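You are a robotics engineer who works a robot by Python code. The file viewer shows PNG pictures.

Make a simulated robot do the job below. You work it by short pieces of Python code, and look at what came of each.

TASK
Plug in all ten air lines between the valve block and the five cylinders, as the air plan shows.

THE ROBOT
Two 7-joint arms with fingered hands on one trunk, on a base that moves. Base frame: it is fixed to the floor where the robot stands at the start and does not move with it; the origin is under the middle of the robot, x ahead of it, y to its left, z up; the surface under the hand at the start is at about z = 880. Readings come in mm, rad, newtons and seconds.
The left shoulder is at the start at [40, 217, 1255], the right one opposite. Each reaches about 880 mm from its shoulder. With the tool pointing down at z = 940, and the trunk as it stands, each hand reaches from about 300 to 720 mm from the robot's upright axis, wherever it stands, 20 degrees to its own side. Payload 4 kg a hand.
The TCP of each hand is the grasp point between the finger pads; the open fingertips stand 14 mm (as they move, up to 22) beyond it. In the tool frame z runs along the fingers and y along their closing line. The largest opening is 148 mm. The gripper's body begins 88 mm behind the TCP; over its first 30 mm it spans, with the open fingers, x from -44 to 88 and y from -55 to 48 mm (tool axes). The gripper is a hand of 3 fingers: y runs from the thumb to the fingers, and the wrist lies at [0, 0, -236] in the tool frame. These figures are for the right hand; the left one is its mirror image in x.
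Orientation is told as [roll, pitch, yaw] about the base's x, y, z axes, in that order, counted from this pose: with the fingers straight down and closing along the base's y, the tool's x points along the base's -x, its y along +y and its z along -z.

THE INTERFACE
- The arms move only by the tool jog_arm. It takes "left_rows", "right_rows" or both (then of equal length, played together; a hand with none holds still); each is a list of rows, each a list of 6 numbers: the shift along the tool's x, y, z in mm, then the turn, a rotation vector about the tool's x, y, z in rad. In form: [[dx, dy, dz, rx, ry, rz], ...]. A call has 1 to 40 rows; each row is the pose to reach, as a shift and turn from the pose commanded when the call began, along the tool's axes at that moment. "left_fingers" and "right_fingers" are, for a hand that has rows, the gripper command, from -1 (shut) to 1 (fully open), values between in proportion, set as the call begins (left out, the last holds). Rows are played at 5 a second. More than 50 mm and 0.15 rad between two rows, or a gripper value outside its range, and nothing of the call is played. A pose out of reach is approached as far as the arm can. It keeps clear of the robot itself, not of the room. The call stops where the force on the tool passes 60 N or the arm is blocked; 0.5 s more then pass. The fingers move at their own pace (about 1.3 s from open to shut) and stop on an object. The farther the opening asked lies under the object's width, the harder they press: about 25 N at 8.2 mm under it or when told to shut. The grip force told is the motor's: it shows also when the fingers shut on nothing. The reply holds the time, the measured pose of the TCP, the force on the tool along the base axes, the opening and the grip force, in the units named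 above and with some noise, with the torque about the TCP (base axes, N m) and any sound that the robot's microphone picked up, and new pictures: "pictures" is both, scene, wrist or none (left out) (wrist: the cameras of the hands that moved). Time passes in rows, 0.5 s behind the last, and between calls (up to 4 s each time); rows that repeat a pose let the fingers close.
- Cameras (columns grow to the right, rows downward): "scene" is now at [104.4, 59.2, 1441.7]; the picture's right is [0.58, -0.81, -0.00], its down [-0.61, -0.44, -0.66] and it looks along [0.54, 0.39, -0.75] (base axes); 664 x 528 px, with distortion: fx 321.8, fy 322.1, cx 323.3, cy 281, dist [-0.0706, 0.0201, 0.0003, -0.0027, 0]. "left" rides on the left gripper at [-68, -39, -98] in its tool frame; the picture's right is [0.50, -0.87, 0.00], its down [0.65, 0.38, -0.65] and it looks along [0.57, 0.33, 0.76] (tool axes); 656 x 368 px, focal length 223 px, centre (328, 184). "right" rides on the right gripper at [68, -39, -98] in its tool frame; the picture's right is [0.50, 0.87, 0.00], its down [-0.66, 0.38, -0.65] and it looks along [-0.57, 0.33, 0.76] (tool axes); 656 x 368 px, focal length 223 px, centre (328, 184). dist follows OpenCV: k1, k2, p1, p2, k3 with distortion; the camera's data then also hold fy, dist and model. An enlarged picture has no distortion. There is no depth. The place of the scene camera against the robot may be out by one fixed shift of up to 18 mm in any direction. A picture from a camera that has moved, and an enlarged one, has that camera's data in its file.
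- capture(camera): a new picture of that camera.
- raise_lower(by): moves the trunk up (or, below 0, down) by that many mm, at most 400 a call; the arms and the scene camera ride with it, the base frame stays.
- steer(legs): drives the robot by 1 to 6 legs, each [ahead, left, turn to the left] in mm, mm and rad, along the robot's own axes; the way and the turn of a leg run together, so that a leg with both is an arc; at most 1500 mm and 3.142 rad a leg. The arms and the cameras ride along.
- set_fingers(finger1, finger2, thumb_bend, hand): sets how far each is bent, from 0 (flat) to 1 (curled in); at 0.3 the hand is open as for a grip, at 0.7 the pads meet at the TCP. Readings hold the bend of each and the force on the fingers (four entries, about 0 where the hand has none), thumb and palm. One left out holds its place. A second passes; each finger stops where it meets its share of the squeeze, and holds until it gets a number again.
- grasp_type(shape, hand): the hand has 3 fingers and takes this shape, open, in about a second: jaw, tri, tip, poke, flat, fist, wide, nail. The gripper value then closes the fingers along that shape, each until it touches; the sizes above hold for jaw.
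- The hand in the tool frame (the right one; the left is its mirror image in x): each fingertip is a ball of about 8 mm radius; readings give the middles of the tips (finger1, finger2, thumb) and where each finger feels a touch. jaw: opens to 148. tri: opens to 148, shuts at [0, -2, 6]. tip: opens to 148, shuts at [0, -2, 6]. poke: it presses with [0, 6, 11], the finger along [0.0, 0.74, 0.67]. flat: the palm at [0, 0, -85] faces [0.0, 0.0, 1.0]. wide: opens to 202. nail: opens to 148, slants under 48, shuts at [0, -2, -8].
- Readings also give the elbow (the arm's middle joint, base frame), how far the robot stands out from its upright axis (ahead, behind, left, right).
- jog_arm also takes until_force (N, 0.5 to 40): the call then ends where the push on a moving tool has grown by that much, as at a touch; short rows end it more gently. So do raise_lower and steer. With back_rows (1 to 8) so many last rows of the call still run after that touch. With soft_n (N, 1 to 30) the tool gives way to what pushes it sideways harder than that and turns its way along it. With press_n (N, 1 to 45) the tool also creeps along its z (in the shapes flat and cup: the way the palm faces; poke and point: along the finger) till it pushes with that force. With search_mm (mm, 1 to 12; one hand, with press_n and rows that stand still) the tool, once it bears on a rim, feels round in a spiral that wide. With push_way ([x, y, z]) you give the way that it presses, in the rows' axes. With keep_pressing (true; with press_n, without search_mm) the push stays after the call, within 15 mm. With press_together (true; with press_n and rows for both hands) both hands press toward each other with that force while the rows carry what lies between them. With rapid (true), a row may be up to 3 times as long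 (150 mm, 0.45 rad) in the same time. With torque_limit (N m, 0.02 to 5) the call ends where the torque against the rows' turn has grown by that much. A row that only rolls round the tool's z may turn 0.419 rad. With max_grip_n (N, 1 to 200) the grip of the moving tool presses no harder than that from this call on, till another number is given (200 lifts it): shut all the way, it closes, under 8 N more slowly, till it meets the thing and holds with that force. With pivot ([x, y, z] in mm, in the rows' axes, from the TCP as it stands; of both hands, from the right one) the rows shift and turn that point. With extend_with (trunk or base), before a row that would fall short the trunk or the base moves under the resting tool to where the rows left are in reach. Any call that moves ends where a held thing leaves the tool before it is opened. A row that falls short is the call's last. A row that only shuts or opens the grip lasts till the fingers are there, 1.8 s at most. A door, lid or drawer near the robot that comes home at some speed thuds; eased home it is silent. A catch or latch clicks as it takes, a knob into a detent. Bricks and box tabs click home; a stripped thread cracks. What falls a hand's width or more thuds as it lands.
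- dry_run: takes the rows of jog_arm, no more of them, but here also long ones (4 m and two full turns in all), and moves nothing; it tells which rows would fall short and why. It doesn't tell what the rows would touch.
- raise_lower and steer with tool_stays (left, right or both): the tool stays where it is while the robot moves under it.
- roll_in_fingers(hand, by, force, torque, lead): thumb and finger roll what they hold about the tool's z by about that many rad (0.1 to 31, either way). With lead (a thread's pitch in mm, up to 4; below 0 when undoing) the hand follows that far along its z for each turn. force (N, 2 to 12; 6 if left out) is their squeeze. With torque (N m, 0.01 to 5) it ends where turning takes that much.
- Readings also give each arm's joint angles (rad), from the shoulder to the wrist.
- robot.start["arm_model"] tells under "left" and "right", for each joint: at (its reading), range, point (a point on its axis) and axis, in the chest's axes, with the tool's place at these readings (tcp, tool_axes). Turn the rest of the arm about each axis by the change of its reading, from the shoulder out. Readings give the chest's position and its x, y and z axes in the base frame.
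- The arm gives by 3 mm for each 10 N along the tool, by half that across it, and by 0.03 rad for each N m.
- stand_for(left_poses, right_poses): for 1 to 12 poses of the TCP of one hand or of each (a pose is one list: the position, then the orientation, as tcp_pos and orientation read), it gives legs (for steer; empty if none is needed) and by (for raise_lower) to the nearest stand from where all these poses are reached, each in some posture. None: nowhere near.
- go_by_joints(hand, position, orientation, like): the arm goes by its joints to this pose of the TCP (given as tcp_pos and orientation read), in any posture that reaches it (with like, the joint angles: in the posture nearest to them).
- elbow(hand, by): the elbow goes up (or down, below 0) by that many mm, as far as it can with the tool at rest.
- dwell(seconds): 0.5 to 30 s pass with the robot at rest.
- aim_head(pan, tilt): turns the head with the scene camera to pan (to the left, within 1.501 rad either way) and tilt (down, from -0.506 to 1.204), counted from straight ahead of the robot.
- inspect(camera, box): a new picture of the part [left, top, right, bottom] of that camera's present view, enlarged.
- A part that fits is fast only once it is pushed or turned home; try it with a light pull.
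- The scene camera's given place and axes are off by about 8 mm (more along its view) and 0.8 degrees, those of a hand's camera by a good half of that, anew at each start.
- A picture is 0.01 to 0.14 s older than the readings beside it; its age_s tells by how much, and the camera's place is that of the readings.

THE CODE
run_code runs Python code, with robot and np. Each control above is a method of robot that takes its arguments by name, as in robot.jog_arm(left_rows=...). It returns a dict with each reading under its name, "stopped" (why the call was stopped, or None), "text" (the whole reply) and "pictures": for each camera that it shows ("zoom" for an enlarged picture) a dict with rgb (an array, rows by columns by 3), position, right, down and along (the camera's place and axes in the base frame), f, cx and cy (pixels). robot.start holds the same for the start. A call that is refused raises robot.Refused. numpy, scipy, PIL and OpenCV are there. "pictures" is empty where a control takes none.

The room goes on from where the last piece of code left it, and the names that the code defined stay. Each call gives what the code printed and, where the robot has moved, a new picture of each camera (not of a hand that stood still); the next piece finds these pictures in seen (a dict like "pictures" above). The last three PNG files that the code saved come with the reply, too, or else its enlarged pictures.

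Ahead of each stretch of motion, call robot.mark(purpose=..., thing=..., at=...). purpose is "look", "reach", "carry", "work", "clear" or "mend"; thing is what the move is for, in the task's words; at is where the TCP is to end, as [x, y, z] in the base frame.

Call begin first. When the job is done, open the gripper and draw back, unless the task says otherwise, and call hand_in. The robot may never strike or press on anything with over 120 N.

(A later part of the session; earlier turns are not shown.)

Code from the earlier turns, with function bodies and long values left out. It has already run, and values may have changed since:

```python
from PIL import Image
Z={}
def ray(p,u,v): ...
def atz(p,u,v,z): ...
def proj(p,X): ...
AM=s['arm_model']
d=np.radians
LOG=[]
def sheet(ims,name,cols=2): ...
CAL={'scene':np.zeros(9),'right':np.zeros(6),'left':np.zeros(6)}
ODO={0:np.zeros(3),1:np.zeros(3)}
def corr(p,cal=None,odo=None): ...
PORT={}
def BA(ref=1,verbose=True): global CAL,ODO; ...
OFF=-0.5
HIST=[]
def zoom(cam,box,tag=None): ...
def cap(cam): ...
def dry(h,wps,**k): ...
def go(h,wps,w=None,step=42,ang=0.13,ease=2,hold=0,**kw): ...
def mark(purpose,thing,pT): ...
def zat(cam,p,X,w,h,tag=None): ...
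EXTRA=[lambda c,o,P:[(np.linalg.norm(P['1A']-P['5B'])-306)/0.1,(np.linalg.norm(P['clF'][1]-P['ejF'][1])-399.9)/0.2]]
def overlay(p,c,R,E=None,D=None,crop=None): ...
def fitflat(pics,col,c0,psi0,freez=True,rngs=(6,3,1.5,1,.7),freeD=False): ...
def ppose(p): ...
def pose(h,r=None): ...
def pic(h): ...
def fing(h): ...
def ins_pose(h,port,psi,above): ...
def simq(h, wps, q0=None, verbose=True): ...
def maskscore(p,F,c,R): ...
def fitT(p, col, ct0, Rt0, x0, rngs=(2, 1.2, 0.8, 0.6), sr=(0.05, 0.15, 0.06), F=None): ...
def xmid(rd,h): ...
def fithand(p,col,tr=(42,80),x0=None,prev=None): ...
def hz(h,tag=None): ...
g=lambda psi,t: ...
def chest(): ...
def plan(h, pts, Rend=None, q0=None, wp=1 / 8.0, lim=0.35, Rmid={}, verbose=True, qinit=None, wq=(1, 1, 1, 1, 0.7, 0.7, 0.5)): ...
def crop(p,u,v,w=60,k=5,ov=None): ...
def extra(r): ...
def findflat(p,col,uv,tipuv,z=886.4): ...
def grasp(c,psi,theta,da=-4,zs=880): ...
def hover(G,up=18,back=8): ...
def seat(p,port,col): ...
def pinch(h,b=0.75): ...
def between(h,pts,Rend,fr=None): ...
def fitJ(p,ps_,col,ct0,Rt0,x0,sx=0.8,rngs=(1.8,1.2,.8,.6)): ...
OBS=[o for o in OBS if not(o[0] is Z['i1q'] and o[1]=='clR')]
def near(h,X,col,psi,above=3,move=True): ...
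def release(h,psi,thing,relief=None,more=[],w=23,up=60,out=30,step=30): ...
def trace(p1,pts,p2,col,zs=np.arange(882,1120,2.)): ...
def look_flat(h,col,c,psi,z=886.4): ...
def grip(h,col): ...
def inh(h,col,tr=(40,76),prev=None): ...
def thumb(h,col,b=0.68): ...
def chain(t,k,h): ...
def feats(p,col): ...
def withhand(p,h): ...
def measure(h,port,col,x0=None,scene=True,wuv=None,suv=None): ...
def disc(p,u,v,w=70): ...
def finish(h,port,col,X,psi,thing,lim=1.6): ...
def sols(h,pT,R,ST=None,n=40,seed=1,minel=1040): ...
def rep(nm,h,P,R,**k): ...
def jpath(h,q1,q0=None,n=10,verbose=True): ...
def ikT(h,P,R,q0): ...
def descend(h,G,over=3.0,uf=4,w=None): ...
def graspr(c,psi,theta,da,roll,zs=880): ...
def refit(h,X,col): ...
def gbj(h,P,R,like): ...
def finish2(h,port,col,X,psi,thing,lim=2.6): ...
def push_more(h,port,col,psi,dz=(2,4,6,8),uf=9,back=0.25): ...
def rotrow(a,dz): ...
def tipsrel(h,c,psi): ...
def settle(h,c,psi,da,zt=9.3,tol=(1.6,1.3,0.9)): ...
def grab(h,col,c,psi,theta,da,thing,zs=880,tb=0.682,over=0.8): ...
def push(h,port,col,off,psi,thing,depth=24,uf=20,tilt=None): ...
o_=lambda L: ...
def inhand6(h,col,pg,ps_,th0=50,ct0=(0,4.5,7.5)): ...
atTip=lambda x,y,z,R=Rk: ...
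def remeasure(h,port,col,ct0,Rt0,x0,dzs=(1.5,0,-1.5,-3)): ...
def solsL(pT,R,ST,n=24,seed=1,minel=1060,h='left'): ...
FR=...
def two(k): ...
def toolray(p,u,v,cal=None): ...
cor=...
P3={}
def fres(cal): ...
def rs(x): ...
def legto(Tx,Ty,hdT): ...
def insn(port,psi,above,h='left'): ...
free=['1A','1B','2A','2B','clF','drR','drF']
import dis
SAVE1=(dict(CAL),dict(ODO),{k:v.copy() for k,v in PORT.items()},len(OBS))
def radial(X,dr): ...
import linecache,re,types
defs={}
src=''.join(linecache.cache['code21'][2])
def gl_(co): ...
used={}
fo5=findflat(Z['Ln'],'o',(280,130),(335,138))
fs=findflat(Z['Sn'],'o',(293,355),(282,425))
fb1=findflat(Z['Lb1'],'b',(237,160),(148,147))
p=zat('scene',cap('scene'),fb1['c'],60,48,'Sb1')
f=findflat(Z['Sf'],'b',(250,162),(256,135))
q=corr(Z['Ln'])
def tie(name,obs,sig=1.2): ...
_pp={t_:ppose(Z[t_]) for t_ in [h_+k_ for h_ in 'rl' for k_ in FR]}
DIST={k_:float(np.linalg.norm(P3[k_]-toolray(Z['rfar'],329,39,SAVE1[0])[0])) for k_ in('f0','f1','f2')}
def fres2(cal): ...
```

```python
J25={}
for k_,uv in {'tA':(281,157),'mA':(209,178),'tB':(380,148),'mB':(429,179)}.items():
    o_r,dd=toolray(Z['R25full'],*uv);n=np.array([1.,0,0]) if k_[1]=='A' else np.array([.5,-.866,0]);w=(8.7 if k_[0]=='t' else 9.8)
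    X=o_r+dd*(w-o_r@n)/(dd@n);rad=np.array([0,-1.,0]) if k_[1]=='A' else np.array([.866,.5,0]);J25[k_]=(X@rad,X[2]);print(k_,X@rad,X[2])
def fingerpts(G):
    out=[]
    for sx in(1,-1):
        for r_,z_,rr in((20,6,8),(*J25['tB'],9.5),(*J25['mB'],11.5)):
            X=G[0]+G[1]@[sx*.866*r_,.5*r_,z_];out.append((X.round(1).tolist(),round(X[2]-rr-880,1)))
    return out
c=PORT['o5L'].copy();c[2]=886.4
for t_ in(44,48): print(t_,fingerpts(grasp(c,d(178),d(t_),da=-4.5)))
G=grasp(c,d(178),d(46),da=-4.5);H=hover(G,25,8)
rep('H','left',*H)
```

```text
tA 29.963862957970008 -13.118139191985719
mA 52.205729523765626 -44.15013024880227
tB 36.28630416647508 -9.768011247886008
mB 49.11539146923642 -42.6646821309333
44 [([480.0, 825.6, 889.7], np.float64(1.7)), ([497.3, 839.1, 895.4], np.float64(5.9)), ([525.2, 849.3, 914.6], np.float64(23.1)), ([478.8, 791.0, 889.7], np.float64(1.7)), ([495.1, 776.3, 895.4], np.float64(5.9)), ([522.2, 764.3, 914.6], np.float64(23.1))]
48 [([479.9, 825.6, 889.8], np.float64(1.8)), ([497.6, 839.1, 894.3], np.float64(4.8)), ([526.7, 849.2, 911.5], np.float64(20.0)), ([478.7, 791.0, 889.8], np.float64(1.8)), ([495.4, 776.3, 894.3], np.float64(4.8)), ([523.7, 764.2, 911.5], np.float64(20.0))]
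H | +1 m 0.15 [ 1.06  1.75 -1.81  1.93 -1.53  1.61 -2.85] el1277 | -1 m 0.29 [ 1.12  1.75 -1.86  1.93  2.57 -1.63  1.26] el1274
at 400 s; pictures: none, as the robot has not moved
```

```python
G=grasp(c,d(178),d(45.5),da=-4.5);H=hover(G,25,8)
for P1 in([500,800,1040],[520,790,1100]):
  for q0 in([1.12,1.75,-1.86,1.93,2.57,-1.63,1.26],[0.4,1.85,-1.4,1.95,2.45,-1.3,1.0]):
    q1,ok=ikT('left',P1,H[1],q0);print(P1,ok,q1);jpath('left',q1)
print(AM['left']['range'])
```

```text
[500, 800, 1040] False [ 1.02  1.89 -1.41  2.02  2.86 -2.01  1.57]
0.0 [ 602.  612. 1187.] z [ 0.  0. -1.] wr [ 602.  612. 1422.] el [ 560.  887. 1436.] cam [ 613.  534. 1285.]
0.1 [ 557.  561. 1194.] z [-0.26 -0.31 -0.92] wr [ 617.  634. 1410.] el [ 552.  905. 1431.] cam [ 619.  523. 1296.]
0.2 [ 547.  505. 1235.] z [-0.36 -0.64 -0.68] wr [ 631.  657. 1395.] el [ 545.  921. 1423.] cam [ 647.  525. 1309.]
0.3 [ 592.  469. 1285.] z [-0.22 -0.89 -0.39] wr [ 643.  680. 1378.] el [ 539.  937. 1414.] cam [ 688.  547. 1304.]
0.4 [ 680.  473. 1308.] z [ 0.11 -0.97 -0.21] wr [ 653.  702. 1358.] el [ 533.  951. 1402.] cam [ 723.  587. 1275.]
0.5 [ 770.  523. 1278.] z [ 0.46 -0.85 -0.25] wr [ 661.  723. 1336.] el [ 528.  963. 1390.] cam [ 732.  632. 1228.]
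0.6 [ 816.  602. 1197.] z [ 0.63 -0.6  -0.49] wr [ 666.  743. 1313.] el [ 524.  975. 1376.] cam [ 713.  671. 1179.]
0.7 [ 790.  682. 1100.] z [ 0.51 -0.33 -0.79] wr [ 670.  759. 1287.] el [ 521.  984. 1361.] cam [ 673.  698. 1141.]
0.8 [ 704.  743. 1029.] z [ 0.14 -0.13 -0.98] wr [ 671.  774. 1261.] el [ 518.  991. 1346.] cam [ 624.  714. 1121.]
0.9 [ 595.  781. 1010.] z [-0.32 -0.02 -0.95] wr [ 670.  785. 1233.] el [ 516.  997. 1330.] cam [ 578.  724. 1120.]
1.0 [ 503.  803. 1037.] z [-0.7   0.04 -0.71] wr [ 668.  794. 1205.] el [ 516. 1001. 1314.] cam [ 541.  733. 1133.]
[500, 800, 1040] True [ 0.41  1.97 -1.05  2.02  2.86 -1.71  1.24]
0.0 [ 602.  612. 1187.] z [ 0.  0. -1.] wr [ 602.  612. 1422.] el [ 560.  887. 1436.] cam [ 613.  534. 1285.]
0.1 [ 550.  563. 1186.] z [-0.29 -0.26 -0.92] wr [ 617.  625. 1403.] el [ 557.  896. 1432.] cam [ 612.  519. 1285.]
0.2 [ 531.  508. 1216.] z [-0.43 -0.56 -0.71] wr [ 631.  639. 1383.] el [ 554.  904. 1428.] cam [ 633.  513. 1288.]
0.3 [ 564.  462. 1253.] z [-0.34 -0.82 -0.46] wr [ 643.  655. 1363.] el [ 552.  912. 1423.] cam [ 670.  525. 1277.]
0.4 [ 642.  450. 1267.] z [-0.05 -0.95 -0.32] wr [ 654.  673. 1341.] el [ 549.  921. 1418.] cam [ 704.  557. 1246.]
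0.5 [ 731.  483. 1236.] z [ 0.29 -0.89 -0.36] wr [ 662.  692. 1319.] el [ 546.  929. 1412.] cam [ 717.  602. 1201.]
0.6 [ 784.  556. 1164.] z [ 0.49 -0.66 -0.56] wr [ 668.  711. 1297.] el [ 543.  937. 1406.] cam [ 701.  649. 1155.]
0.7 [ 774.  646. 1079.] z [ 0.43 -0.36 -0.83] wr [ 672.  732. 1274.] el [ 541.  944. 1399.] cam [ 663.  687. 1122.]
0.8 [ 700.  727. 1018.] z [ 0.12 -0.11 -0.99] wr [ 673.  752. 1251.] el [ 538.  952. 1393.] cam [ 615.  712. 1109.]
0.9 [ 596.  779. 1005.] z [-0.32  0.02 -0.95] wr [ 672.  773. 1228.] el [ 535.  959. 1386.] cam [ 571.  725. 1116.]
1.0 [ 500.  800. 1040.] z [-0.71  0.02 -0.7 ] wr [ 668.  794. 1205.] el [ 532.  966. 1378.] cam [ 540.  731. 1137.]
[520, 790, 1100] False [ 0.24  2.09 -0.82  1.95  2.86 -1.85  1.23]
0.0 [ 602.  612. 1187.] z [ 0.  0. -1.] wr [ 602.  612. 1422.] el [ 560.  887. 1436.] cam [ 613.  534. 1285.]
0.1 [ 553.  558. 1189.] z [-0.27 -0.27 -0.93] wr [ 616.  620. 1407.] el [ 557.  892. 1436.] cam [ 613.  514. 1290.]
0.2 [ 537.  497. 1222.] z [-0.4  -0.57 -0.72] wr [ 630.  631. 1392.] el [ 554.  897. 1436.] cam [ 636.  504. 1299.]
0.3 [ 573.  450. 1263.] z [-0.29 -0.83 -0.48] wr [ 643.  644. 1377.] el [ 551.  902. 1435.] cam [ 677.  513. 1295.]
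0.4 [ 656.  437. 1283.] z [ 0.01 -0.94 -0.33] wr [ 654.  659. 1361.] el [ 548.  907. 1435.] cam [ 717.  546. 1270.]
0.5 [ 750.  474. 1260.] z [ 0.36 -0.86 -0.36] wr [ 664.  676. 1346.] el [ 545.  913. 1434.] cam [ 737.  595. 1230.]
0.6 [ 810.  554. 1199.] z [ 0.58 -0.6  -0.55] wr [ 673.  695. 1330.] el [ 541.  918. 1433.] cam [ 727.  647. 1189.]
0.7 [ 808.  654. 1125.] z [ 0.54 -0.26 -0.8 ] wr [ 681.  715. 1315.] el [ 538.  924. 1432.] cam [ 692.  691. 1158.]
0.8 [ 743.  744. 1071.] z [ 0.24  0.03 -0.97] wr [ 686.  736. 1299.] el [ 534.  930. 1430.] cam [ 646.  721. 1147.]
0.9 [ 644.  803. 1057.] z [-0.19  0.18 -0.96] wr [ 690.  759. 1284.] el [ 530.  936. 1429.] cam [ 601.  737. 1155.]
1.0 [ 551.  829. 1086.] z [-0.6   0.19 -0.78] wr [ 692.  783. 1269.] el [ 525.  943. 1427.] cam [ 568.  745. 1178.]
[520, 790, 1100] False [ 0.21  2.1  -0.81  1.95  2.86 -1.83  1.2 ]
0.0 [ 602.  612. 1187.] z [ 0.  0. -1.] wr [ 602.  612. 1422.] el [ 560.  887. 1436.] cam [ 613.  534. 1285.]
0.1 [ 553.  558. 1189.] z [-0.27 -0.26 -0.93] wr [ 616.  620. 1407.] el [ 557.  891. 1436.] cam [ 612.  513. 1290.]
0.2 [ 536.  498. 1221.] z [-0.4  -0.56 -0.73] wr [ 630.  630. 1391.] el [ 554.  896. 1437.] cam [ 635.  503. 1297.]
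0.3 [ 572.  450. 1261.] z [-0.3  -0.82 -0.49] wr [ 643.  643. 1376.] el [ 552.  900. 1436.] cam [ 676.  512. 1293.]
0.4 [ 654.  436. 1279.] z [-0.   -0.94 -0.34] wr [ 654.  658. 1360.] el [ 549.  905. 1436.] cam [ 716.  545. 1268.]
0.5 [ 748.  472. 1256.] z [ 0.35 -0.86 -0.37] wr [ 665.  675. 1344.] el [ 545.  910. 1436.] cam [ 736.  594. 1228.]
0.6 [ 809.  553. 1196.] z [ 0.57 -0.6  -0.56] wr [ 674.  693. 1329.] el [ 542.  915. 1435.] cam [ 727.  647. 1187.]
0.7 [ 807.  654. 1123.] z [ 0.53 -0.25 -0.81] wr [ 681.  713. 1313.] el [ 538.  921. 1435.] cam [ 692.  692. 1157.]
0.8 [ 742.  745. 1070.] z [ 0.24  0.04 -0.97] wr [ 686.  735. 1298.] el [ 535.  926. 1434.] cam [ 645.  723. 1146.]
0.9 [ 644.  804. 1057.] z [-0.19  0.19 -0.96] wr [ 690.  759. 1284.] el [ 530.  932. 1433.] cam [ 601.  739. 1154.]
1.0 [ 551.  830. 1086.] z [-0.6   0.2  -0.78] wr [ 692.  783. 1269.] el [ 526.  938. 1432.] cam [ 568.  746. 1178.]
[[-1.15192, 2.96706], [-0.40143, 2.56563], [-2.56563, 2.56563], [0.03491, 2.51327], [-2.86234, 2.86234], [-2.86234, 2.86234], [-3.00197, 3.00197]]
at 400 s; pictures: none, as the robot has not moved
```

```python
for P1,R1 in(([485,805,1010],g(180,42)),([480,805,1000],g(178,45.5)),([480,805,1010],g(185,40))):
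  for q0 in([1.12,1.75,-1.86,1.93,2.57,-1.63,1.26],[0.6,1.85,-1.4,1.95,2.45,-1.3,1.0]):
    q1,ok=ikT('left',P1,R1,q0);print(P1,ok,q1)
q1,ok=ikT('left',[480,805,1000],g(178,45.5),[0.8,1.85,-1.5,1.95,2.55,-1.4,1.1]);jpath('left',q1);print(q1)
```

```text
[485, 805, 1010] True [ 1.17  1.92 -1.61  2.1   2.71 -1.87  1.54]
[485, 805, 1010] True [ 0.57  1.96 -1.24  2.1   2.7  -1.57  1.25]
[480, 805, 1000] True [ 1.15  1.88 -1.65  2.06  2.73 -1.88  1.5 ]
[480, 805, 1000] True [ 0.55  1.9  -1.24  2.06  2.72 -1.61  1.24]
[480, 805, 1010] True [ 1.18  1.98 -1.62  2.13  2.67 -1.79  1.55]
[480, 805, 1010] True [ 0.58  2.01 -1.28  2.13  2.67 -1.46  1.24]
0.0 [ 602.  612. 1187.] z [ 0.  0. -1.] wr [ 602.  612. 1422.] el [ 560.  887. 1436.] cam [ 613.  534. 1285.]
0.1 [ 553.  568. 1184.] z [-0.28 -0.26 -0.92] wr [ 618.  630. 1402.] el [ 555.  901. 1430.] cam [ 615.  524. 1284.]
0.2 [ 536.  516. 1212.] z [-0.41 -0.57 -0.71] wr [ 632.  650. 1380.] el [ 551.  914. 1422.] cam [ 638.  524. 1285.]
0.3 [ 569.  476. 1248.] z [-0.32 -0.83 -0.46] wr [ 644.  671. 1357.] el [ 547.  926. 1414.] cam [ 674.  541. 1272.]
0.4 [ 645.  467. 1261.] z [-0.03 -0.95 -0.3 ] wr [ 653.  691. 1332.] el [ 543.  938. 1404.] cam [ 705.  575. 1238.]
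0.5 [ 730.  501. 1228.] z [ 0.3  -0.89 -0.33] wr [ 660.  712. 1306.] el [ 540.  949. 1394.] cam [ 714.  619. 1190.]
0.6 [ 781.  571. 1153.] z [ 0.5  -0.68 -0.53] wr [ 663.  732. 1279.] el [ 537.  958. 1382.] cam [ 696.  663. 1140.]
0.7 [ 767.  656. 1061.] z [ 0.44 -0.4  -0.8 ] wr [ 663.  751. 1251.] el [ 534.  967. 1371.] cam [ 655.  696. 1102.]
0.8 [690. 731. 991.] z [ 0.12 -0.16 -0.98] wr [ 661.  768. 1222.] el [ 531.  975. 1358.] cam [ 605.  718. 1083.]
0.9 [581. 781. 970.] z [-0.32 -0.02 -0.95] wr [ 656.  784. 1194.] el [ 529.  981. 1346.] cam [ 558.  729. 1082.]
1.0 [ 480.  805. 1000.] z [-0.71  0.03 -0.7 ] wr [ 648.  799. 1165.] el [ 527.  987. 1333.] cam [ 520.  736. 1097.]
[ 0.73  1.89 -1.36  2.06  2.71 -1.69  1.32]
at 400 s; pictures: none, as the robot has not moved
```

```python
P1=np.array([485,805,1012.]);R1=g(180,43)
q1,ok=ikT('left',P1,R1,[0.6,1.93,-1.27,2.05,2.65,-1.5,1.2]);print(ok,q1)
mark('reach','orange air line, near plug',H[0])
try:
    gbj('left',P1,R1,q1)
except Exception as ex: print('refused',ex)
```

```text
True [ 0.56  1.95 -1.23  2.08  2.72 -1.59  1.25]
stop None t 407.1 p [ 484.52  803.85 1012.07] z [-0.68 -0.   -0.73] F [ 0.19 -0.05  0.  ] w 148.0 0.0 q [ 0.62  1.96 -1.27  2.1   2.71 -1.6   1.27] el [ 517.  986. 1362.] ch 1264.2 {}
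at 407 s; pictures: scene, left
```

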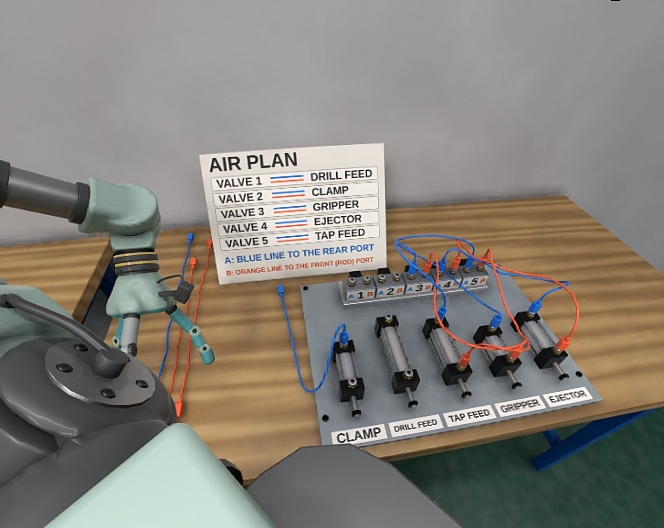

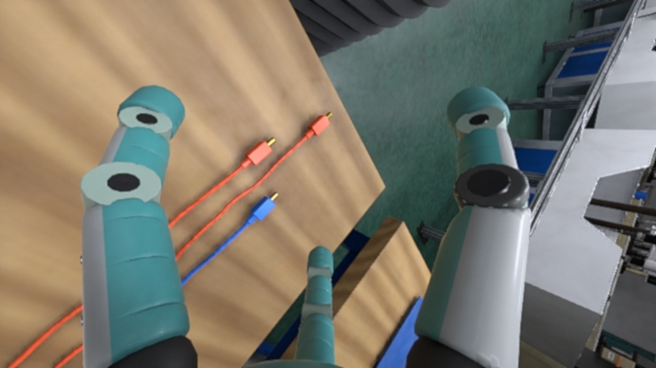

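```python
p=zoom('left',[205,105,365,230],'Ln2');print(p['rgb'].shape)
F2={}
for nm_,col_,c_,ps__ in(('o5','o',c,178),('o4','o',np.array([398,833,886.4]),179),('b5','b',np.array([511,856,886.4]),180)):
    pz=zat('left',pic('left'),c_,90,70,'L2'+nm_)
    f=fitflat([pz],col_,c_,d(ps__),freez=False,rngs=(4,2,1.2,.8));F2[nm_]=f;print(nm_,f['c'],np.degrees(f['psi']),f['rms'],f['n'])
sheet([overlay(Z['L2'+k_],F2[k_]['c'],F2[k_]['R'],F2[k_]['Es'][0]) for k_ in F2]+[p],'a.png')
for nm_,col_,c_,ps__ in(('o5','o',c,178),('o4','o',np.array([398,833,886.4]),179),('b5','b',np.array([511,856,886.4]),180)):
    f=fitflat([Z['Ln']],col_,c_,d(ps__),freez=False,rngs=(4,2,1.2,.8));print('first view',nm_,f['c'])
```

```text
(368, 656, 3)
o5 [474.68 806.42 886.39] 177.68476007130704 0.1719326270668281 [151]
o4 [398.73 830.95 886.39] 179.2256953908815 0.24267930358314727 [139]
b5 [512.12 854.43 886.39] 179.56859223575998 0.22208527669843248 [161]
first view o5 [474.05 807.74 886.4 ]
first view o4 [398.21 832.55 886.4 ]
first view b5 [511.57 855.7  886.4 ]
at 407 s; pictures: a.png
```

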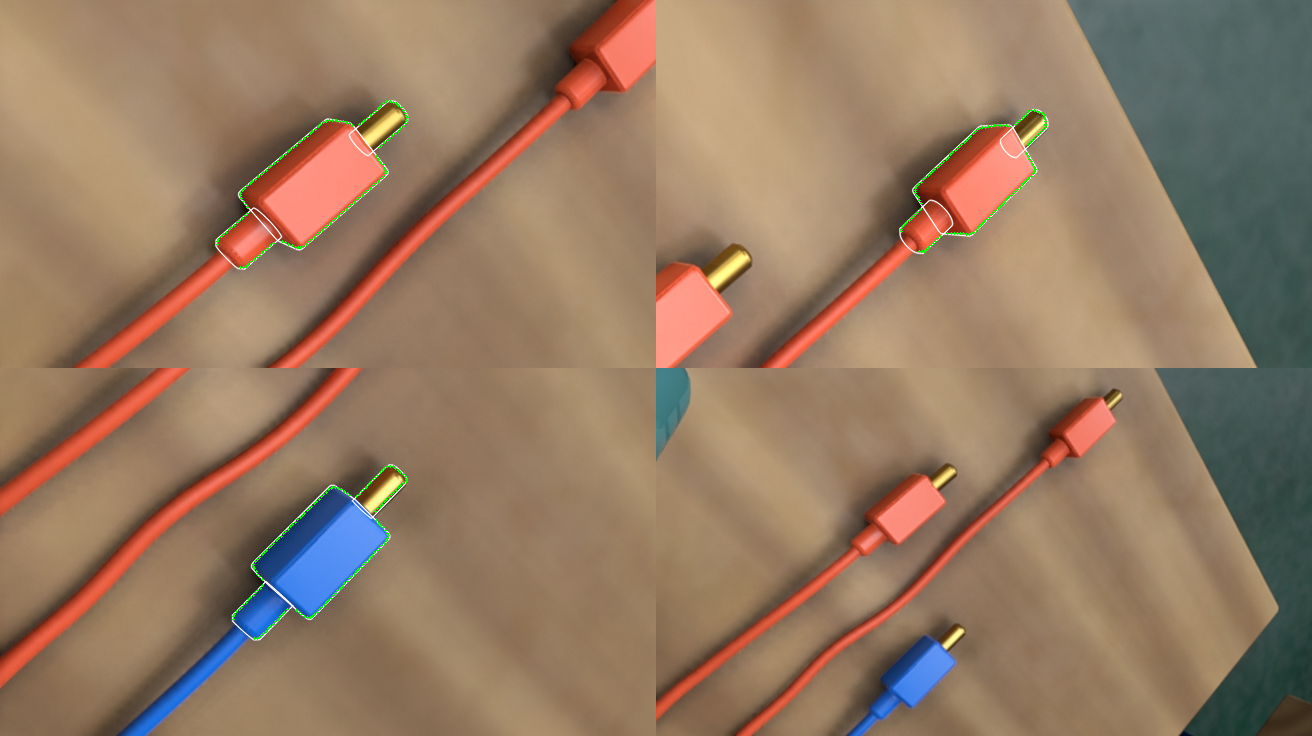

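```python
h='left';col='o';c=np.array([474.4,807.0,886.4]);psi=d(177.8)
G=grasp(c,psi,d(45.5),da=-4.5);H=hover(G,25,8)
r=dry(h,[H,G])
if 'every row' in r['text']:
    mark('reach','orange air line, near plug',G[0]);go(h,[H],w=24,step=30,hold=1);fing(h)
    f=look_flat(h,col,c,psi)
```

```text
5 every row is in reach
left fingertips at the last pose, as now bent (base frame): [[298.0, 838.0, 868.0], [268.0, 977.0, 868.0], [199.0, 889.0, 955.0]]
stop None t 408.9 p [485.53 806.66 926.03] z [-0.71  0.03 -0.7 ] F [-0.14  0.24  0.5 ] w 51.1 0.1 q [ 0.56  1.76 -1.4   1.95  2.57 -1.47  1.14] el [ 555.  963. 1303.] ch 1264.1 {}
tips [[-25.2, 14.5, 5.8], [26.6, 15.1, 6.3], [-0.4, -39.5, 6.5]] bend [0.59, 0.58, 0.53] ff [0.1, 0.1, 0.0, 0.0, 0.0, 0.1] touch None
plug [474.67 806.79 886.4 ] psi 177.1 rms 0.13 [56] moved [ 0.27 -0.21]
at 409 s; pictures: scene, left, a.png
```

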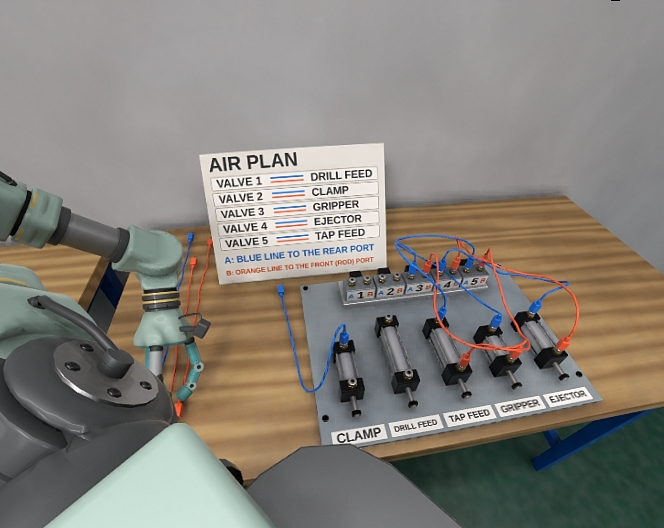

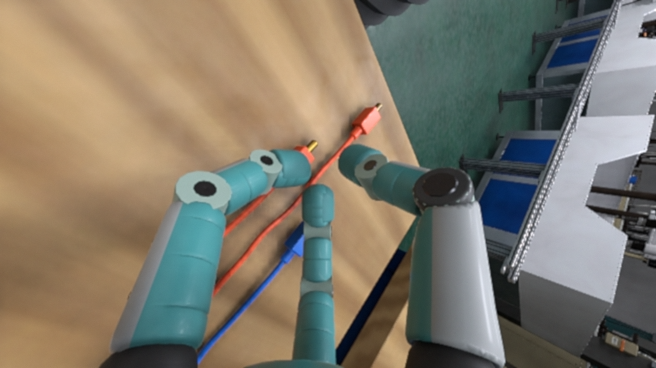

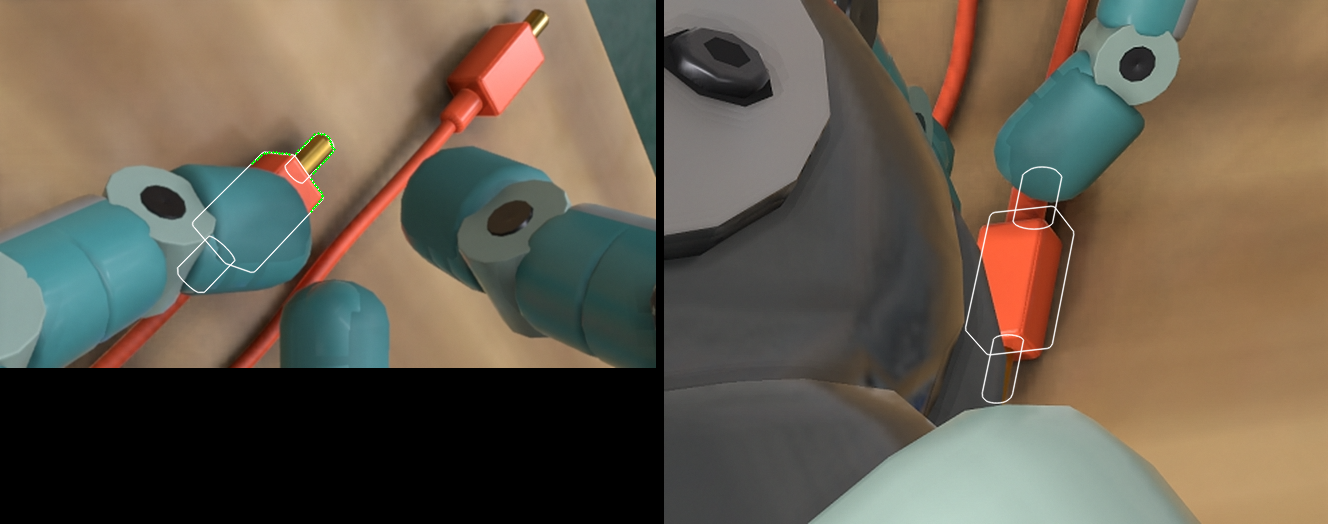

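```python
c=np.array([474.3,806.9,886.4])
f=grab(h,col,c,psi,d(45.5),-4.3,'orange air line, near plug')
```

```text
stop None t 411.3 p [477.34 805.52 899.66] z [-0.71  0.04 -0.7 ] F [ 0.12 -0.34  0.2 ] w 23.8 0.0 q [ 0.54  1.71 -1.44  1.93  2.52 -1.4   1.11] el [ 564.  957. 1285.] ch 1264.1 {}
tips [[-17.2, 9.8, 5.4], [16.7, 9.7, 6.9], [-0.3, -20.2, 6.0]] bend [0.64, 0.64, 0.63] ff [0.0, 0.0, 0.0, 0.0, 0.0, 0.1] touch None
off [-0.28 -1.25 -1.44]
tips [[-5.5, 18.2, 8.4], [-5.7, -15.7, 8.5]]
stop None t 412.1 p [477.19 805.33 899.74] z [-0.71  0.03 -0.7 ] F [-0.03 -0.1   0.2 ] w 10.4 11.5 q [ 0.54  1.71 -1.44  1.93  2.52 -1.4   1.11] el [ 564.  957. 1285.] ch 1264.1 {}
tips [[-12.1, 2.0, 3.0], [11.7, 1.5, 3.0], [-0.3, -20.2, 6.0]] bend [0.7, 0.7, 0.63] ff [11.5, 11.5, 0.0, 0.1, 0.1, 0.0] touch [[-7.6, 1.9, 3.1], [6.4, 2.1, 2.6], None]
ct [0.02 1.21 8.48] theta 42.1 side -0.5 roll -3.3 tip [ -0.17 -16.15  24.16] | pinch a,u [-4.07  3.71] thumb [14.22 16.17] | bias -0.04 rms 0.13 n 76 sdrot [1.69 0.96 0.53]
at 412 s; pictures: scene, left, a.png
```

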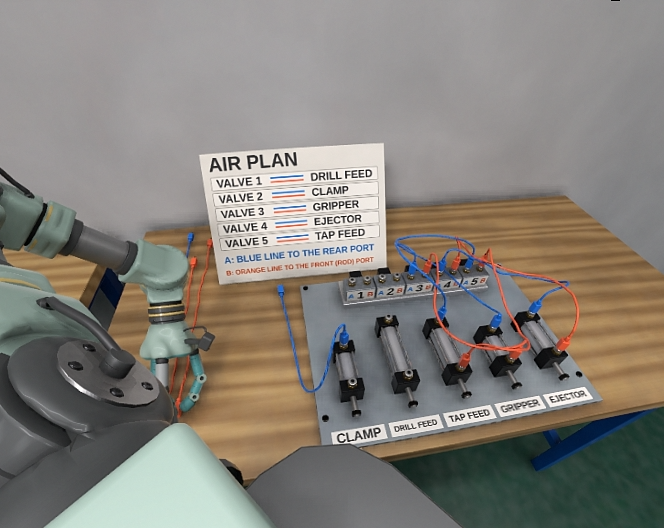

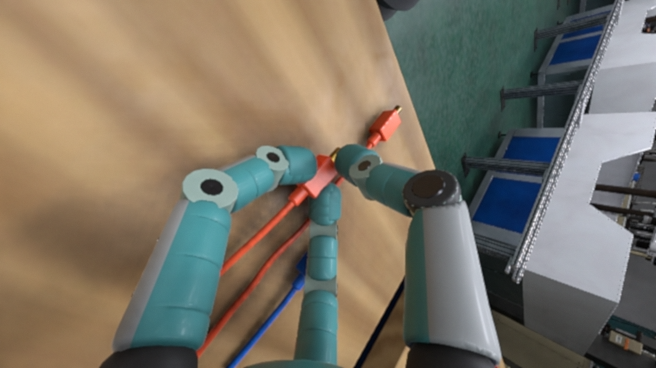

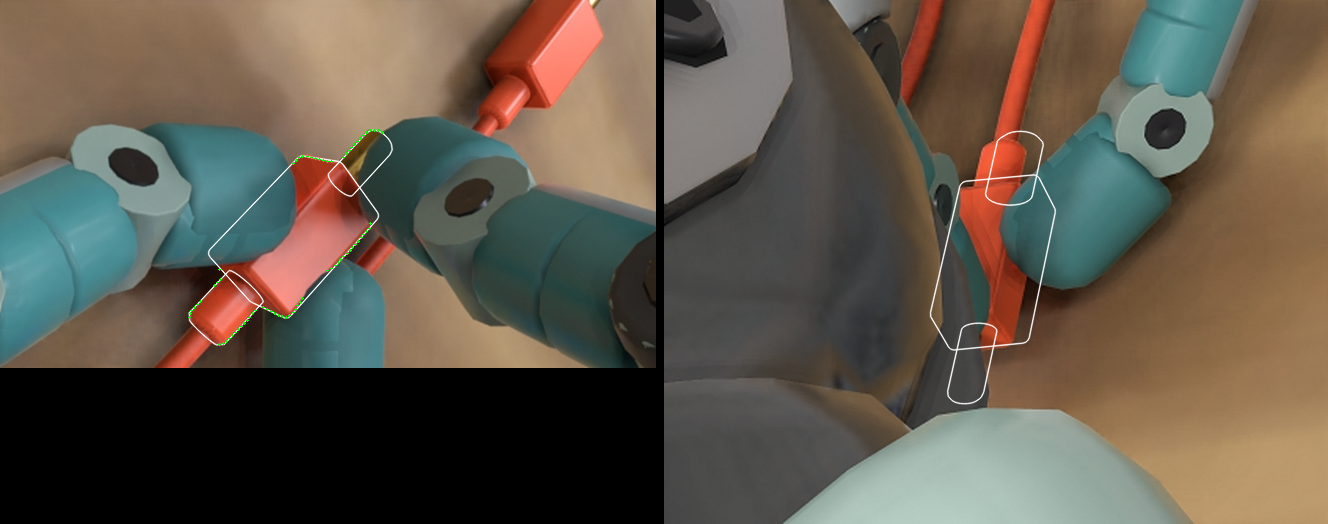

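```python
prev=None
for i_,r_ in enumerate(HIST):
    if 'right_finger forces' not in r_: continue
    ff=r_['right_finger forces'];st=(min(ff[:2])>5,ff[4]>0.5)
    if st!=prev and st[0]: print(i_,r_['right_fingertips'],r_['right_bend'],ff)
    prev=st
for t_,p_ in [x_ for x_ in LOG if x_[0]=='gh'][-7:-1]:
    try: 
        print(p_['rd']['right_bend'],end=' ');fithand(p_,'b' if feats(p_,'b')[1][120:280,250:420].clip(0).sum()>feats(p_,'o')[1][120:280,250:420].clip(0).sum() else 'o',tr=(35,76))
    except Exception as ex: print(ex)
```

```text
4 [[11.4, 4.1, 5.5], [-11.5, 3.7, 5.1], [0.7, -4.0, 2.9]] [0.69, 0.68, 0.72] [17.7, 17.5, 0.0, 0.0, 12.5, 0.1]
14 [[11.8, 1.7, 7.5], [-12.4, 3.1, 7.1], [-0.1, -14.5, 5.9]] [0.68, 0.67, 0.67] [7.3, 7.3, 0.0, 0.0, 0.0, 0.0]
20 [[10.9, 4.1, 5.6], [-12.1, 4.2, 6.5], [0.3, -4.2, 3.3]] [0.68, 0.68, 0.69] [21.9, 22.3, 0.0, 0.1, 18.7, 0.0]
28 [[14.9, 5.5, 6.1], [-8.9, 1.9, 3.5], [0.0, -22.3, 6.3]] [0.66, 0.7, 0.62] [6.1, 6.1, 0.0, 0.0, 0.0, 0.1]
30 [[14.3, 4.3, 5.5], [-8.2, 0.2, 2.5], [-0.1, -10.8, 7.3]] [0.67, 0.71, 0.69] [10.3, 10.4, 0.0, 0.1, 2.4, 0.0]
38 [[12.3, 2.0, 3.0], [-11.3, 2.0, 2.3], [-0.2, -13.3, 6.1]] [0.7, 0.69, 0.68] [9.7, 9.6, 0.0, 0.1, 2.3, 0.0]
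45 [[13.2, 4.1, 3.0], [-10.1, 1.4, 0.8], [-0.1, -22.1, 6.0]] [0.69, 0.71, 0.62] [12.0, 12.0, 0.0, 0.1, 0.0, 0.0]
46 [[13.0, 8.2, 3.4], [-10.1, 5.4, 2.0], [0.1, -5.9, 7.0]] [0.67, 0.7, 0.7] [11.6, 11.2, 0.0, 0.0, 7.1, 0.0]
47 [[13.1, 5.8, 1.9], [-10.1, 3.1, 0.7], [-0.5, -13.6, 7.3]] [0.69, 0.71, 0.68] [11.4, 11.3, 0.0, 0.1, 0.4, 0.1]
58 [[8.5, -0.8, -1.3], [-15.6, 3.8, 3.8], [-0.3, -21.5, 6.6]] [0.72, 0.67, 0.62] [9.0, 9.0, 0.1, 0.0, 0.1, 0.0]
64 [[11.9, 2.5, 3.0], [-11.9, 2.1, 2.7], [-0.2, -22.1, 6.7]] [0.69, 0.7, 0.62] [9.0, 9.0, 0.0, 0.1, 0.1, 0.0]
65 [[11.7, 4.2, 4.6], [-10.9, 3.6, 4.2], [0.1, -10.6, 6.3]] [0.69, 0.69, 0.69] [9.2, 9.4, 0.0, 0.1, 3.0, 0.1]
73 [[6.7, -2.3, 0.8], [-15.2, 5.2, 4.4], [-0.2, -18.9, 5.7]] [0.73, 0.66, 0.65] [9.9, 9.9, 0.0, 0.1, 0.0, 0.0]
74 [[6.1, -1.4, 0.8], [-17.0, 5.7, 5.0], [0.2, -13.9, 6.9]] [0.73, 0.65, 0.68] [8.9, 9.1, 0.0, 0.0, 0.7, 0.1]
78 [[8.6, -0.7, 1.0], [-14.8, 2.1, 4.0], [0.4, -19.1, 6.0]] [0.71, 0.67, 0.64] [10.2, 10.3, 0.0, 0.0, 0.0, 0.0]
79 [[7.4, 3.4, 2.1], [-14.8, 5.0, 5.5], [0.1, -9.2, 6.2]] [0.71, 0.66, 0.69] [10.9, 10.8, 0.0, 0.1, 3.9, 0.0]
87 [[11.2, 1.3, 1.7], [-11.8, 1.4, 1.8], [0.3, -20.4, 6.7]] [0.7, 0.7, 0.63] [11.4, 11.4, 0.0, 0.0, 0.0, 0.1]
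91 [[11.3, 7.2, 2.0], [-12.3, 4.9, 2.1], [-0.1, -11.2, 5.5]] [0.7, 0.69, 0.67] [14.4, 13.0, 0.0, 0.0, 4.5, 0.1]
93 [[10.9, 6.8, 0.4], [-11.9, 4.4, 2.1], [0.3, -12.8, 5.7]] [0.7, 0.69, 0.67] [15.7, 13.3, 0.0, 0.1, 0.0, 0.0]
97 [[11.5, 2.9, 2.0], [-12.4, 2.1, 1.9], [-0.2, -20.4, 5.8]] [0.7, 0.7, 0.63] [11.6, 11.7, 0.0, 0.0, 0.0, 0.1]
98 [[11.8, 3.9, 2.9], [-11.7, 3.2, 2.7], [0.1, -9.1, 6.0]] [0.69, 0.7, 0.69] [11.6, 11.6, 0.1, 0.0, 2.5, 0.0]
101 [[13.1, 7.4, 1.4], [-9.6, 4.3, 0.8], [-0.1, -16.7, 7.0]] [0.69, 0.7, 0.67] [16.5, 13.8, 0.0, 0.0, 0.0, 0.0]
106 [[12.1, 1.8, 4.4], [-10.8, 2.2, 3.2], [-0.3, -20.1, 5.5]] [0.69, 0.7, 0.64] [11.9, 12.0, 0.1, 0.0, 0.0, 0.0]
107 [[11.9, 2.9, 4.4], [-10.8, 3.2, 3.5], [-0.8, -10.4, 7.3]] [0.69, 0.69, 0.69] [12.6, 12.5, 0.0, 0.0, 1.8, 0.1]
111 [[10.6, 3.7, 3.8], [-11.1, 4.8, 3.6], [-0.6, -14.3, 5.0]] [0.69, 0.69, 0.67] [16.0, 15.5, 0.0, 0.0, 0.0, 0.0]
115 [[11.1, 2.2, 2.1], [-11.6, 2.6, 3.3], [0.0, -20.6, 6.0]] [0.7, 0.7, 0.63] [11.3, 11.4, 0.1, 0.0, 0.0, 0.0]
116 [[10.8, 3.9, 1.9], [-12.2, 4.4, 3.2], [0.4, -10.3, 5.2]] [0.7, 0.69, 0.69] [11.6, 11.5, 0.1, 0.0, 2.6, 0.1]
124 [[11.6, 1.4, 1.9], [-12.0, 1.6, 1.2], [-0.2, -20.6, 5.9]] [0.7, 0.7, 0.63] [11.5, 11.6, 0.0, 0.1, 0.0, 0.0]
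125 [[12.1, 3.3, 2.3], [-12.0, 2.8, 1.4], [0.2, -11.5, 6.1]] [0.7, 0.7, 0.69] [12.0, 12.0, 0.1, 0.0, 1.7, 0.1]
133 [[12.8, 2.3, 2.9], [-12.3, 2.6, 3.2], [0.0, -18.7, 5.3]] [0.7, 0.7, 0.64] [11.7, 11.6, 0.0, 0.1, 0.0, 0.1]
134 [[12.3, 3.9, 3.6], [-12.6, 3.9, 2.6], [0.6, -10.0, 6.7]] [0.69, 0.69, 0.7] [11.9, 12.1, 0.0, 0.1, 3.5, 0.1]
137 [[11.4, 5.4, 2.0], [-10.7, 5.4, 2.8], [0.0, -21.9, 8.0]] [0.69, 0.7, 0.65] [16.0, 14.1, 0.1, 0.0, 0.0, 0.0]
146 [[12.9, 2.9, 2.1], [-12.4, 1.3, 2.4], [0.6, -21.1, 6.4]] [0.7, 0.7, 0.63] [11.5, 11.4, 0.1, 0.1, 0.0, 0.1]
147 [[11.7, 2.9, 2.3], [-12.5, 3.1, 2.5], [-0.2, -11.5, 6.0]] [0.7, 0.7, 0.68] [12.0, 11.8, 0.0, 0.0, 1.5, 0.0]
152 [[12.2, 5.5, 2.2], [-11.8, 3.3, 2.1], [0.5, -12.0, 6.1]] [0.7, 0.7, 0.67] [15.5, 14.2, 0.1, 0.1, 0.0, 0.0]
[0.7, 0.7, 0.64] ct [-0.06  0.93  8.37] theta 42.8 side 2.3 roll 3.7 tip [  0.86 -16.23  24.26] | pinch a,u [-4.71  2.89] thumb [12.31 15.53] | bias -0.03 rms 0.16 n 85 sdrot [1.92 0.96 0.53]
[0.69, 0.69, 0.7] ct [-0.1   5.3   9.81] theta 54.0 side 3.0 roll -5.1 tip [ 1.12 -8.43 28.72] | pinch a,u [-4.6   5.04] thumb [ 6.5  14.12] | bias -0.04 rms 0.18 n 60 sdrot [2.54 0.63 0.51]
[0.7, 0.7, 0.63] ct [0.25 2.76 8.38] theta 42.5 side 5.1 roll 1.1 tip [  2.35 -14.43  24.11] | pinch a,u [-3.63  4.98] thumb [16.23 17.55] | bias -0.27 rms 0.14 n 87 sdrot [1.94 1.31 0.81]
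[0.7, 0.7, 0.68] ct [-0.03  5.27  9.73] theta 49.5 side 5.4 roll -4.0 tip [ 2.16 -9.87 27.43] | pinch a,u [-4.11  6.47] thumb [ 8.02 15.2 ] | bias -0.25 rms 0.20 n 55 sdrot [3.17 0.9  0.88]
[0.7, 0.7, 0.68] ct [-0.09  5.49  9.88] theta 50.0 side 4.1 roll -1.7 tip [ 1.59 -9.53 27.75] | pinch a,u [-4.14  6.71] thumb [ 6.21 14.63] | bias -0.23 rms 0.12 n 57 sdrot [2.83 0.69 0.51]
[0.7, 0.7, 0.68] ct [-0.25  6.87 10.3 ] theta 59.4 side 1.7 roll -15.5 tip [ 0.45 -5.02 30.44] | pinch a,u [-4.84  7.08] thumb [ 4.05 16.06] | bias -0.64 rms 0.27 n 28 sdrot [5.73 3.61 2.9 ]
at 412 s; pictures: none, as the robot has not moved
```

```python
f=thumb(h,col,0.685)
pS=zoom('scene',[270,280,420,420],'Scl');Image.fromarray(np.asarray(pS['rgb'],np.uint8)).save('b.png')
```

```text
stop None t 413.0 p [477.22 805.43 899.74] z [-0.71  0.03 -0.7 ] F [ 0.03  0.92 -0.3 ] w 3.4 13.4 q [ 0.54  1.71 -1.44  1.93  2.52 -1.4   1.11] el [ 564.  957. 1285.] ch 1264.1 {}
tips [[-12.3, 4.9, 3.9], [11.9, 5.0, 3.3], [-0.6, -8.7, 6.3]] bend [0.69, 0.69, 0.7] ff [11.7, 11.7, 0.0, 0.0, 3.6, 0.0] touch [[-6.8, 4.5, 4.7], [6.9, 5.4, 4.3], [-0.3, -4.1, 9.3]]
ct [-0.    6.65 10.3 ] theta 55.8 side -1.2 roll 4.9 tip [-0.49 -6.49 29.65] | pinch a,u [-4.58  5.13] thumb [ 5.33 14.85] | bias -0.01 rms 0.14 n 46 sdrot [3.   0.88 0.68]
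at 413 s; pictures: scene, left, a.png, b.png
```

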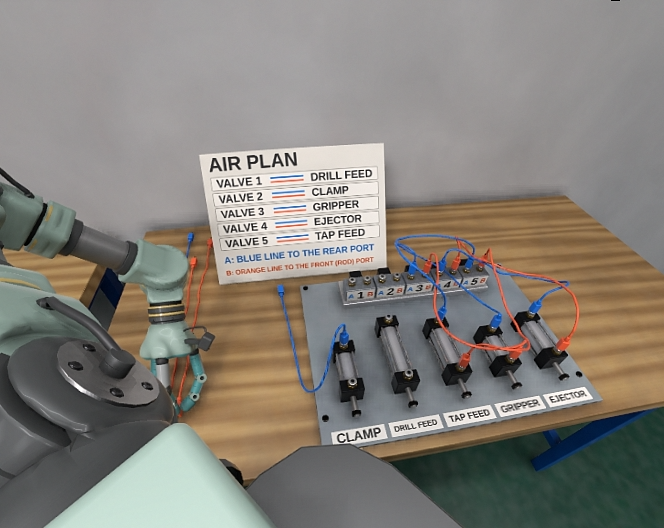

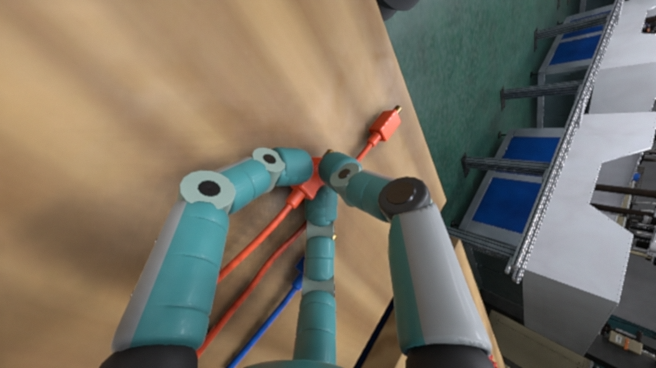

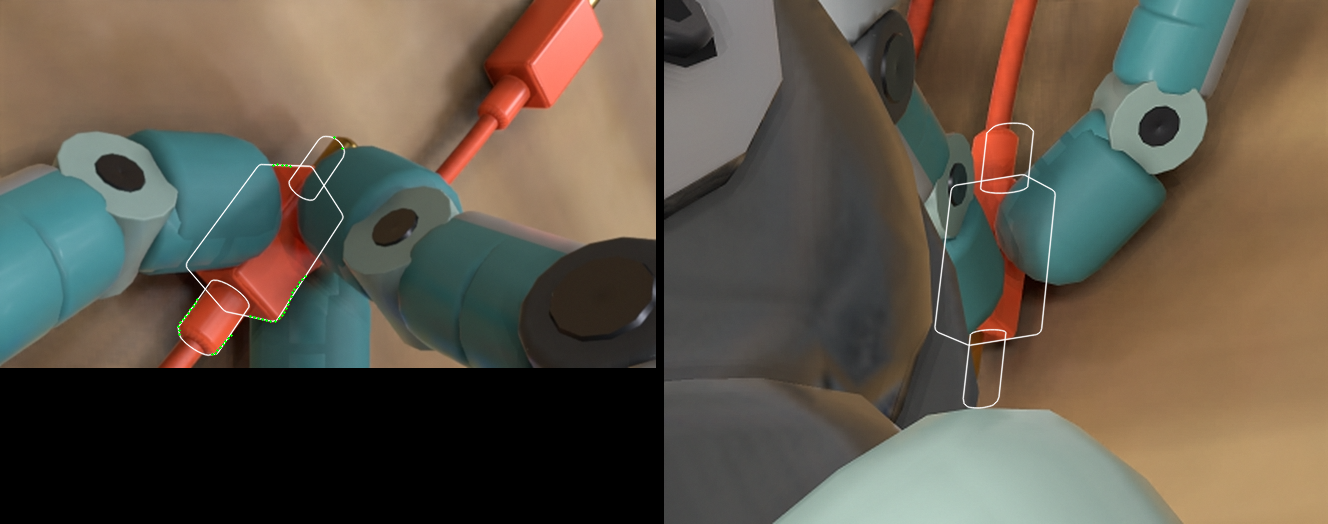

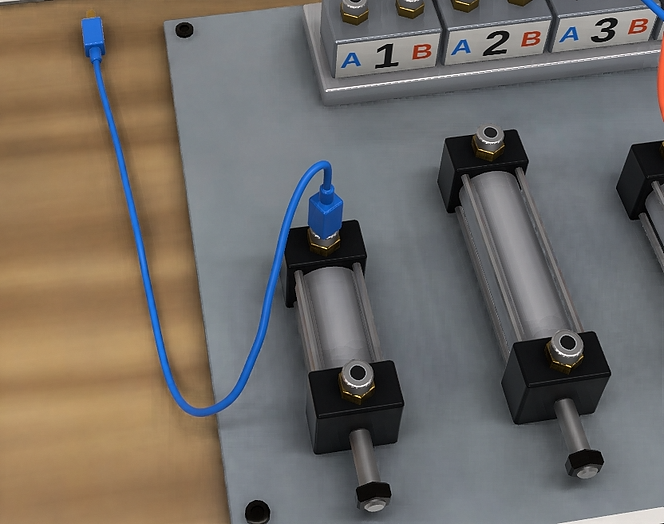

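```python
pts=[(328,175),(322,164),(300,187),(284,235),(272,290),(258,345),(238,390),(205,412),(175,390),(152,320)]
trace(pS,pts,Z['R25full'],'b');print();trace(pS,pts,Z['full'],'b')
def handpts(P,R,h='left'):
    sx=-1 if h=='left' else 1
    return {k_:(P+R@np.array(v_,float)).round() for k_,v_ in {'thD':(0,-24,-11),'thM':(0,-46,-42),'thB':(0,-40,-90),'f1M':(39,22,-42),'f2M':(-39,22,-42),'cam':(sx*68,-39,-98),'wr':(0,0,-236)}.items()}
for ps__ in(33,50,70): print(ps__,handpts(*ins_pose(h,'clF',d(ps__),-10)))
```

```text
(328, 175) [array([ 520.,  500., 1004.])]
(322, 164) [array([ 529.,  501., 1000.])]
(300, 187) [array([522., 512., 994.])]
(284, 235) [array([533., 517., 939.]), array([ 425.,  540., 1108.])]
(272, 290) [array([ 411.,  546., 1098.])]
(258, 345) [array([ 393.,  554., 1095.])]
(238, 390) [array([ 380.,  563., 1093.])]
(205, 412) [array([ 376.,  574., 1090.])]
(175, 390) [array([ 386.,  583., 1087.])]
(152, 320) [array([529., 589., 882.]), array([505., 589., 924.]), array([ 403.,  587., 1103.])]

(328, 175) [array([530., 497., 989.])]
(322, 164) [array([535., 499., 992.])]
(300, 187) [array([542., 508., 965.]), array([524., 512., 992.])]
(284, 235) [array([543., 515., 923.])]
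(272, 290) []
(258, 345) [array([ 388.,  555., 1105.])]
(238, 390) []
(205, 412) []
(175, 390) []
(152, 320) [array([ 416.,  587., 1081.])]
33 {'thD': array([480., 521., 959.]), 'thM': array([508., 544., 972.]), 'thB': array([ 525.,  558., 1015.]), 'f1M': array([ 487.,  479., 1011.]), 'f2M': array([ 439.,  540., 1009.]), 'cam': array([ 486.,  614., 1021.]), 'wr': array([ 562.,  590., 1158.])}
50 {'thD': array([472., 529., 959.]), 'thM': array([493., 558., 972.]), 'thB': array([ 505.,  577., 1015.]), 'f1M': array([ 492.,  490., 1011.]), 'f2M': array([ 428.,  535., 1009.]), 'cam': array([ 451.,  619., 1021.]), 'wr': array([ 530.,  619., 1158.])}
70 {'thD': array([461., 535., 959.]), 'thM': array([470., 569., 972.]), 'thB': array([ 474.,  590., 1015.]), 'f1M': array([ 492.,  505., 1011.]), 'f2M': array([ 417.,  525., 1009.]), 'cam': array([ 410.,  612., 1021.]), 'wr': array([ 484.,  638., 1158.])}
at 413 s; pictures: none, as the robot has not moved
```

```python
psiI=d(38);E=ins_pose(h,'clF',psiI,17);print(E[0],E[1][:,2])
P,R=pose(h)
pts=[P+[-6,-4,45],np.array([440,745,1020.]),np.array([415,640,1070.]),np.array([425,545,1065.]),E[0]+[-3,2,32],E[0]]
W=between(h,pts,E[1],fr=[0.03,0.33,0.66,0.92,1,1]);dry(h,W);simq(h,W)
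for p_,R_ in W: print(p_.round(),R_[:,2],'wr-sh',np.linalg.norm(p_-236*R_[:,2]-[280,723,1264]).round())
```

```text
[459.12 506.25 989.95] [-0.4  -0.4  -0.83]
24 left hand would fall short: row 11, 12, 13, 14, 15, 16, 17, 18, 19, 20, 21 (row 11: joint 4 at its end (1 is at the shoulder); short by 19.0 mm and 0.122 rad; another posture of the arm reaches the last pose; with extend_with the robot looks for a place from which the rows are in reach)
left fingertips at the last pose, as now bent (base frame): [[304.0, 610.0, 992.0], [324.0, 597.0, 992.0], [320.0, 612.0, 982.0]]
True [ 0.55  1.72 -1.41  1.96  2.53 -1.43  1.13] [ 561.  958. 1290.]
True [ 0.57  1.78 -1.38  2.03  2.55 -1.47  1.15] [ 552.  966. 1309.]
True [ 0.6   1.83 -1.35  2.12  2.53 -1.48  1.11] [ 543.  973. 1324.]
True [ 0.64  1.87 -1.32  2.19  2.52 -1.49  1.06] [ 536.  978. 1333.]
True [ 0.67  1.89 -1.29  2.26  2.5  -1.49  1.02] [ 530.  982. 1338.]
True [ 0.71  1.9  -1.27  2.32  2.48 -1.49  0.97] [ 526.  985. 1341.]
True [ 0.74  1.91 -1.24  2.37  2.47 -1.49  0.93] [ 524.  988. 1341.]
True [ 0.78  1.91 -1.21  2.42  2.45 -1.49  0.89] [ 522.  989. 1339.]
True [ 0.81  1.9  -1.18  2.47  2.45 -1.49  0.85] [ 522.  991. 1337.]
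True [ 0.85  1.89 -1.14  2.51  2.46 -1.5   0.81] [ 523.  990. 1333.]
False [ 0.89  1.87 -1.09  2.51  2.46 -1.51  0.79] [ 527.  988. 1327.]
False [ 0.92  1.83 -1.05  2.51  2.47 -1.51  0.76] [ 534.  983. 1319.]
False [ 0.95  1.79 -1.    2.51  2.47 -1.51  0.73] [ 543.  976. 1310.]
False [ 0.98  1.74 -0.98  2.51  2.46 -1.51  0.69] [ 552.  967. 1300.]
False [ 1.01  1.69 -0.96  2.51  2.44 -1.5   0.64] [ 562.  956. 1290.]
False [ 1.02  1.65 -0.96  2.51  2.39 -1.48  0.57] [ 572.  946. 1281.]
False [ 1.03  1.6  -0.96  2.51  2.35 -1.45  0.49] [ 580.  934. 1273.]
False [ 1.03  1.55 -0.96  2.51  2.3  -1.43  0.4 ] [ 588.  922. 1264.]
False [ 1.03  1.51 -0.96  2.51  2.25 -1.41  0.3 ] [ 596.  910. 1255.]
False [ 1.02  1.46 -0.96  2.51  2.21 -1.38  0.2 ] [ 603.  896. 1246.]
True [ 0.99  1.41 -0.97  2.51  2.15 -1.35  0.05] [ 609.  882. 1233.]
True [ 0.91  1.37 -0.99  2.41  2.07 -1.28 -0.18] [ 611.  874. 1218.]
True [ 0.84  1.35 -1.02  2.37  2.   -1.22 -0.27] [ 610.  873. 1208.]
True [ 0.81  1.35 -1.03  2.36  1.95 -1.19 -0.29] [ 609.  873. 1203.]
[471. 801. 945.] [-0.7   0.04 -0.71] wr-sh 393.0
[ 440.  745. 1020.] [-0.53  0.02 -0.85] wr-sh 290.0
[ 415.  640. 1070.] [-0.4  -0.17 -0.9 ] wr-sh 234.0
[ 425.  545. 1065.] [-0.38 -0.35 -0.86] wr-sh 255.0
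[ 456.  508. 1022.] [-0.4  -0.4  -0.83] wr-sh 300.0
[459. 506. 990.] [-0.4  -0.4  -0.83] wr-sh 310.0
at 413 s; pictures: scene
```

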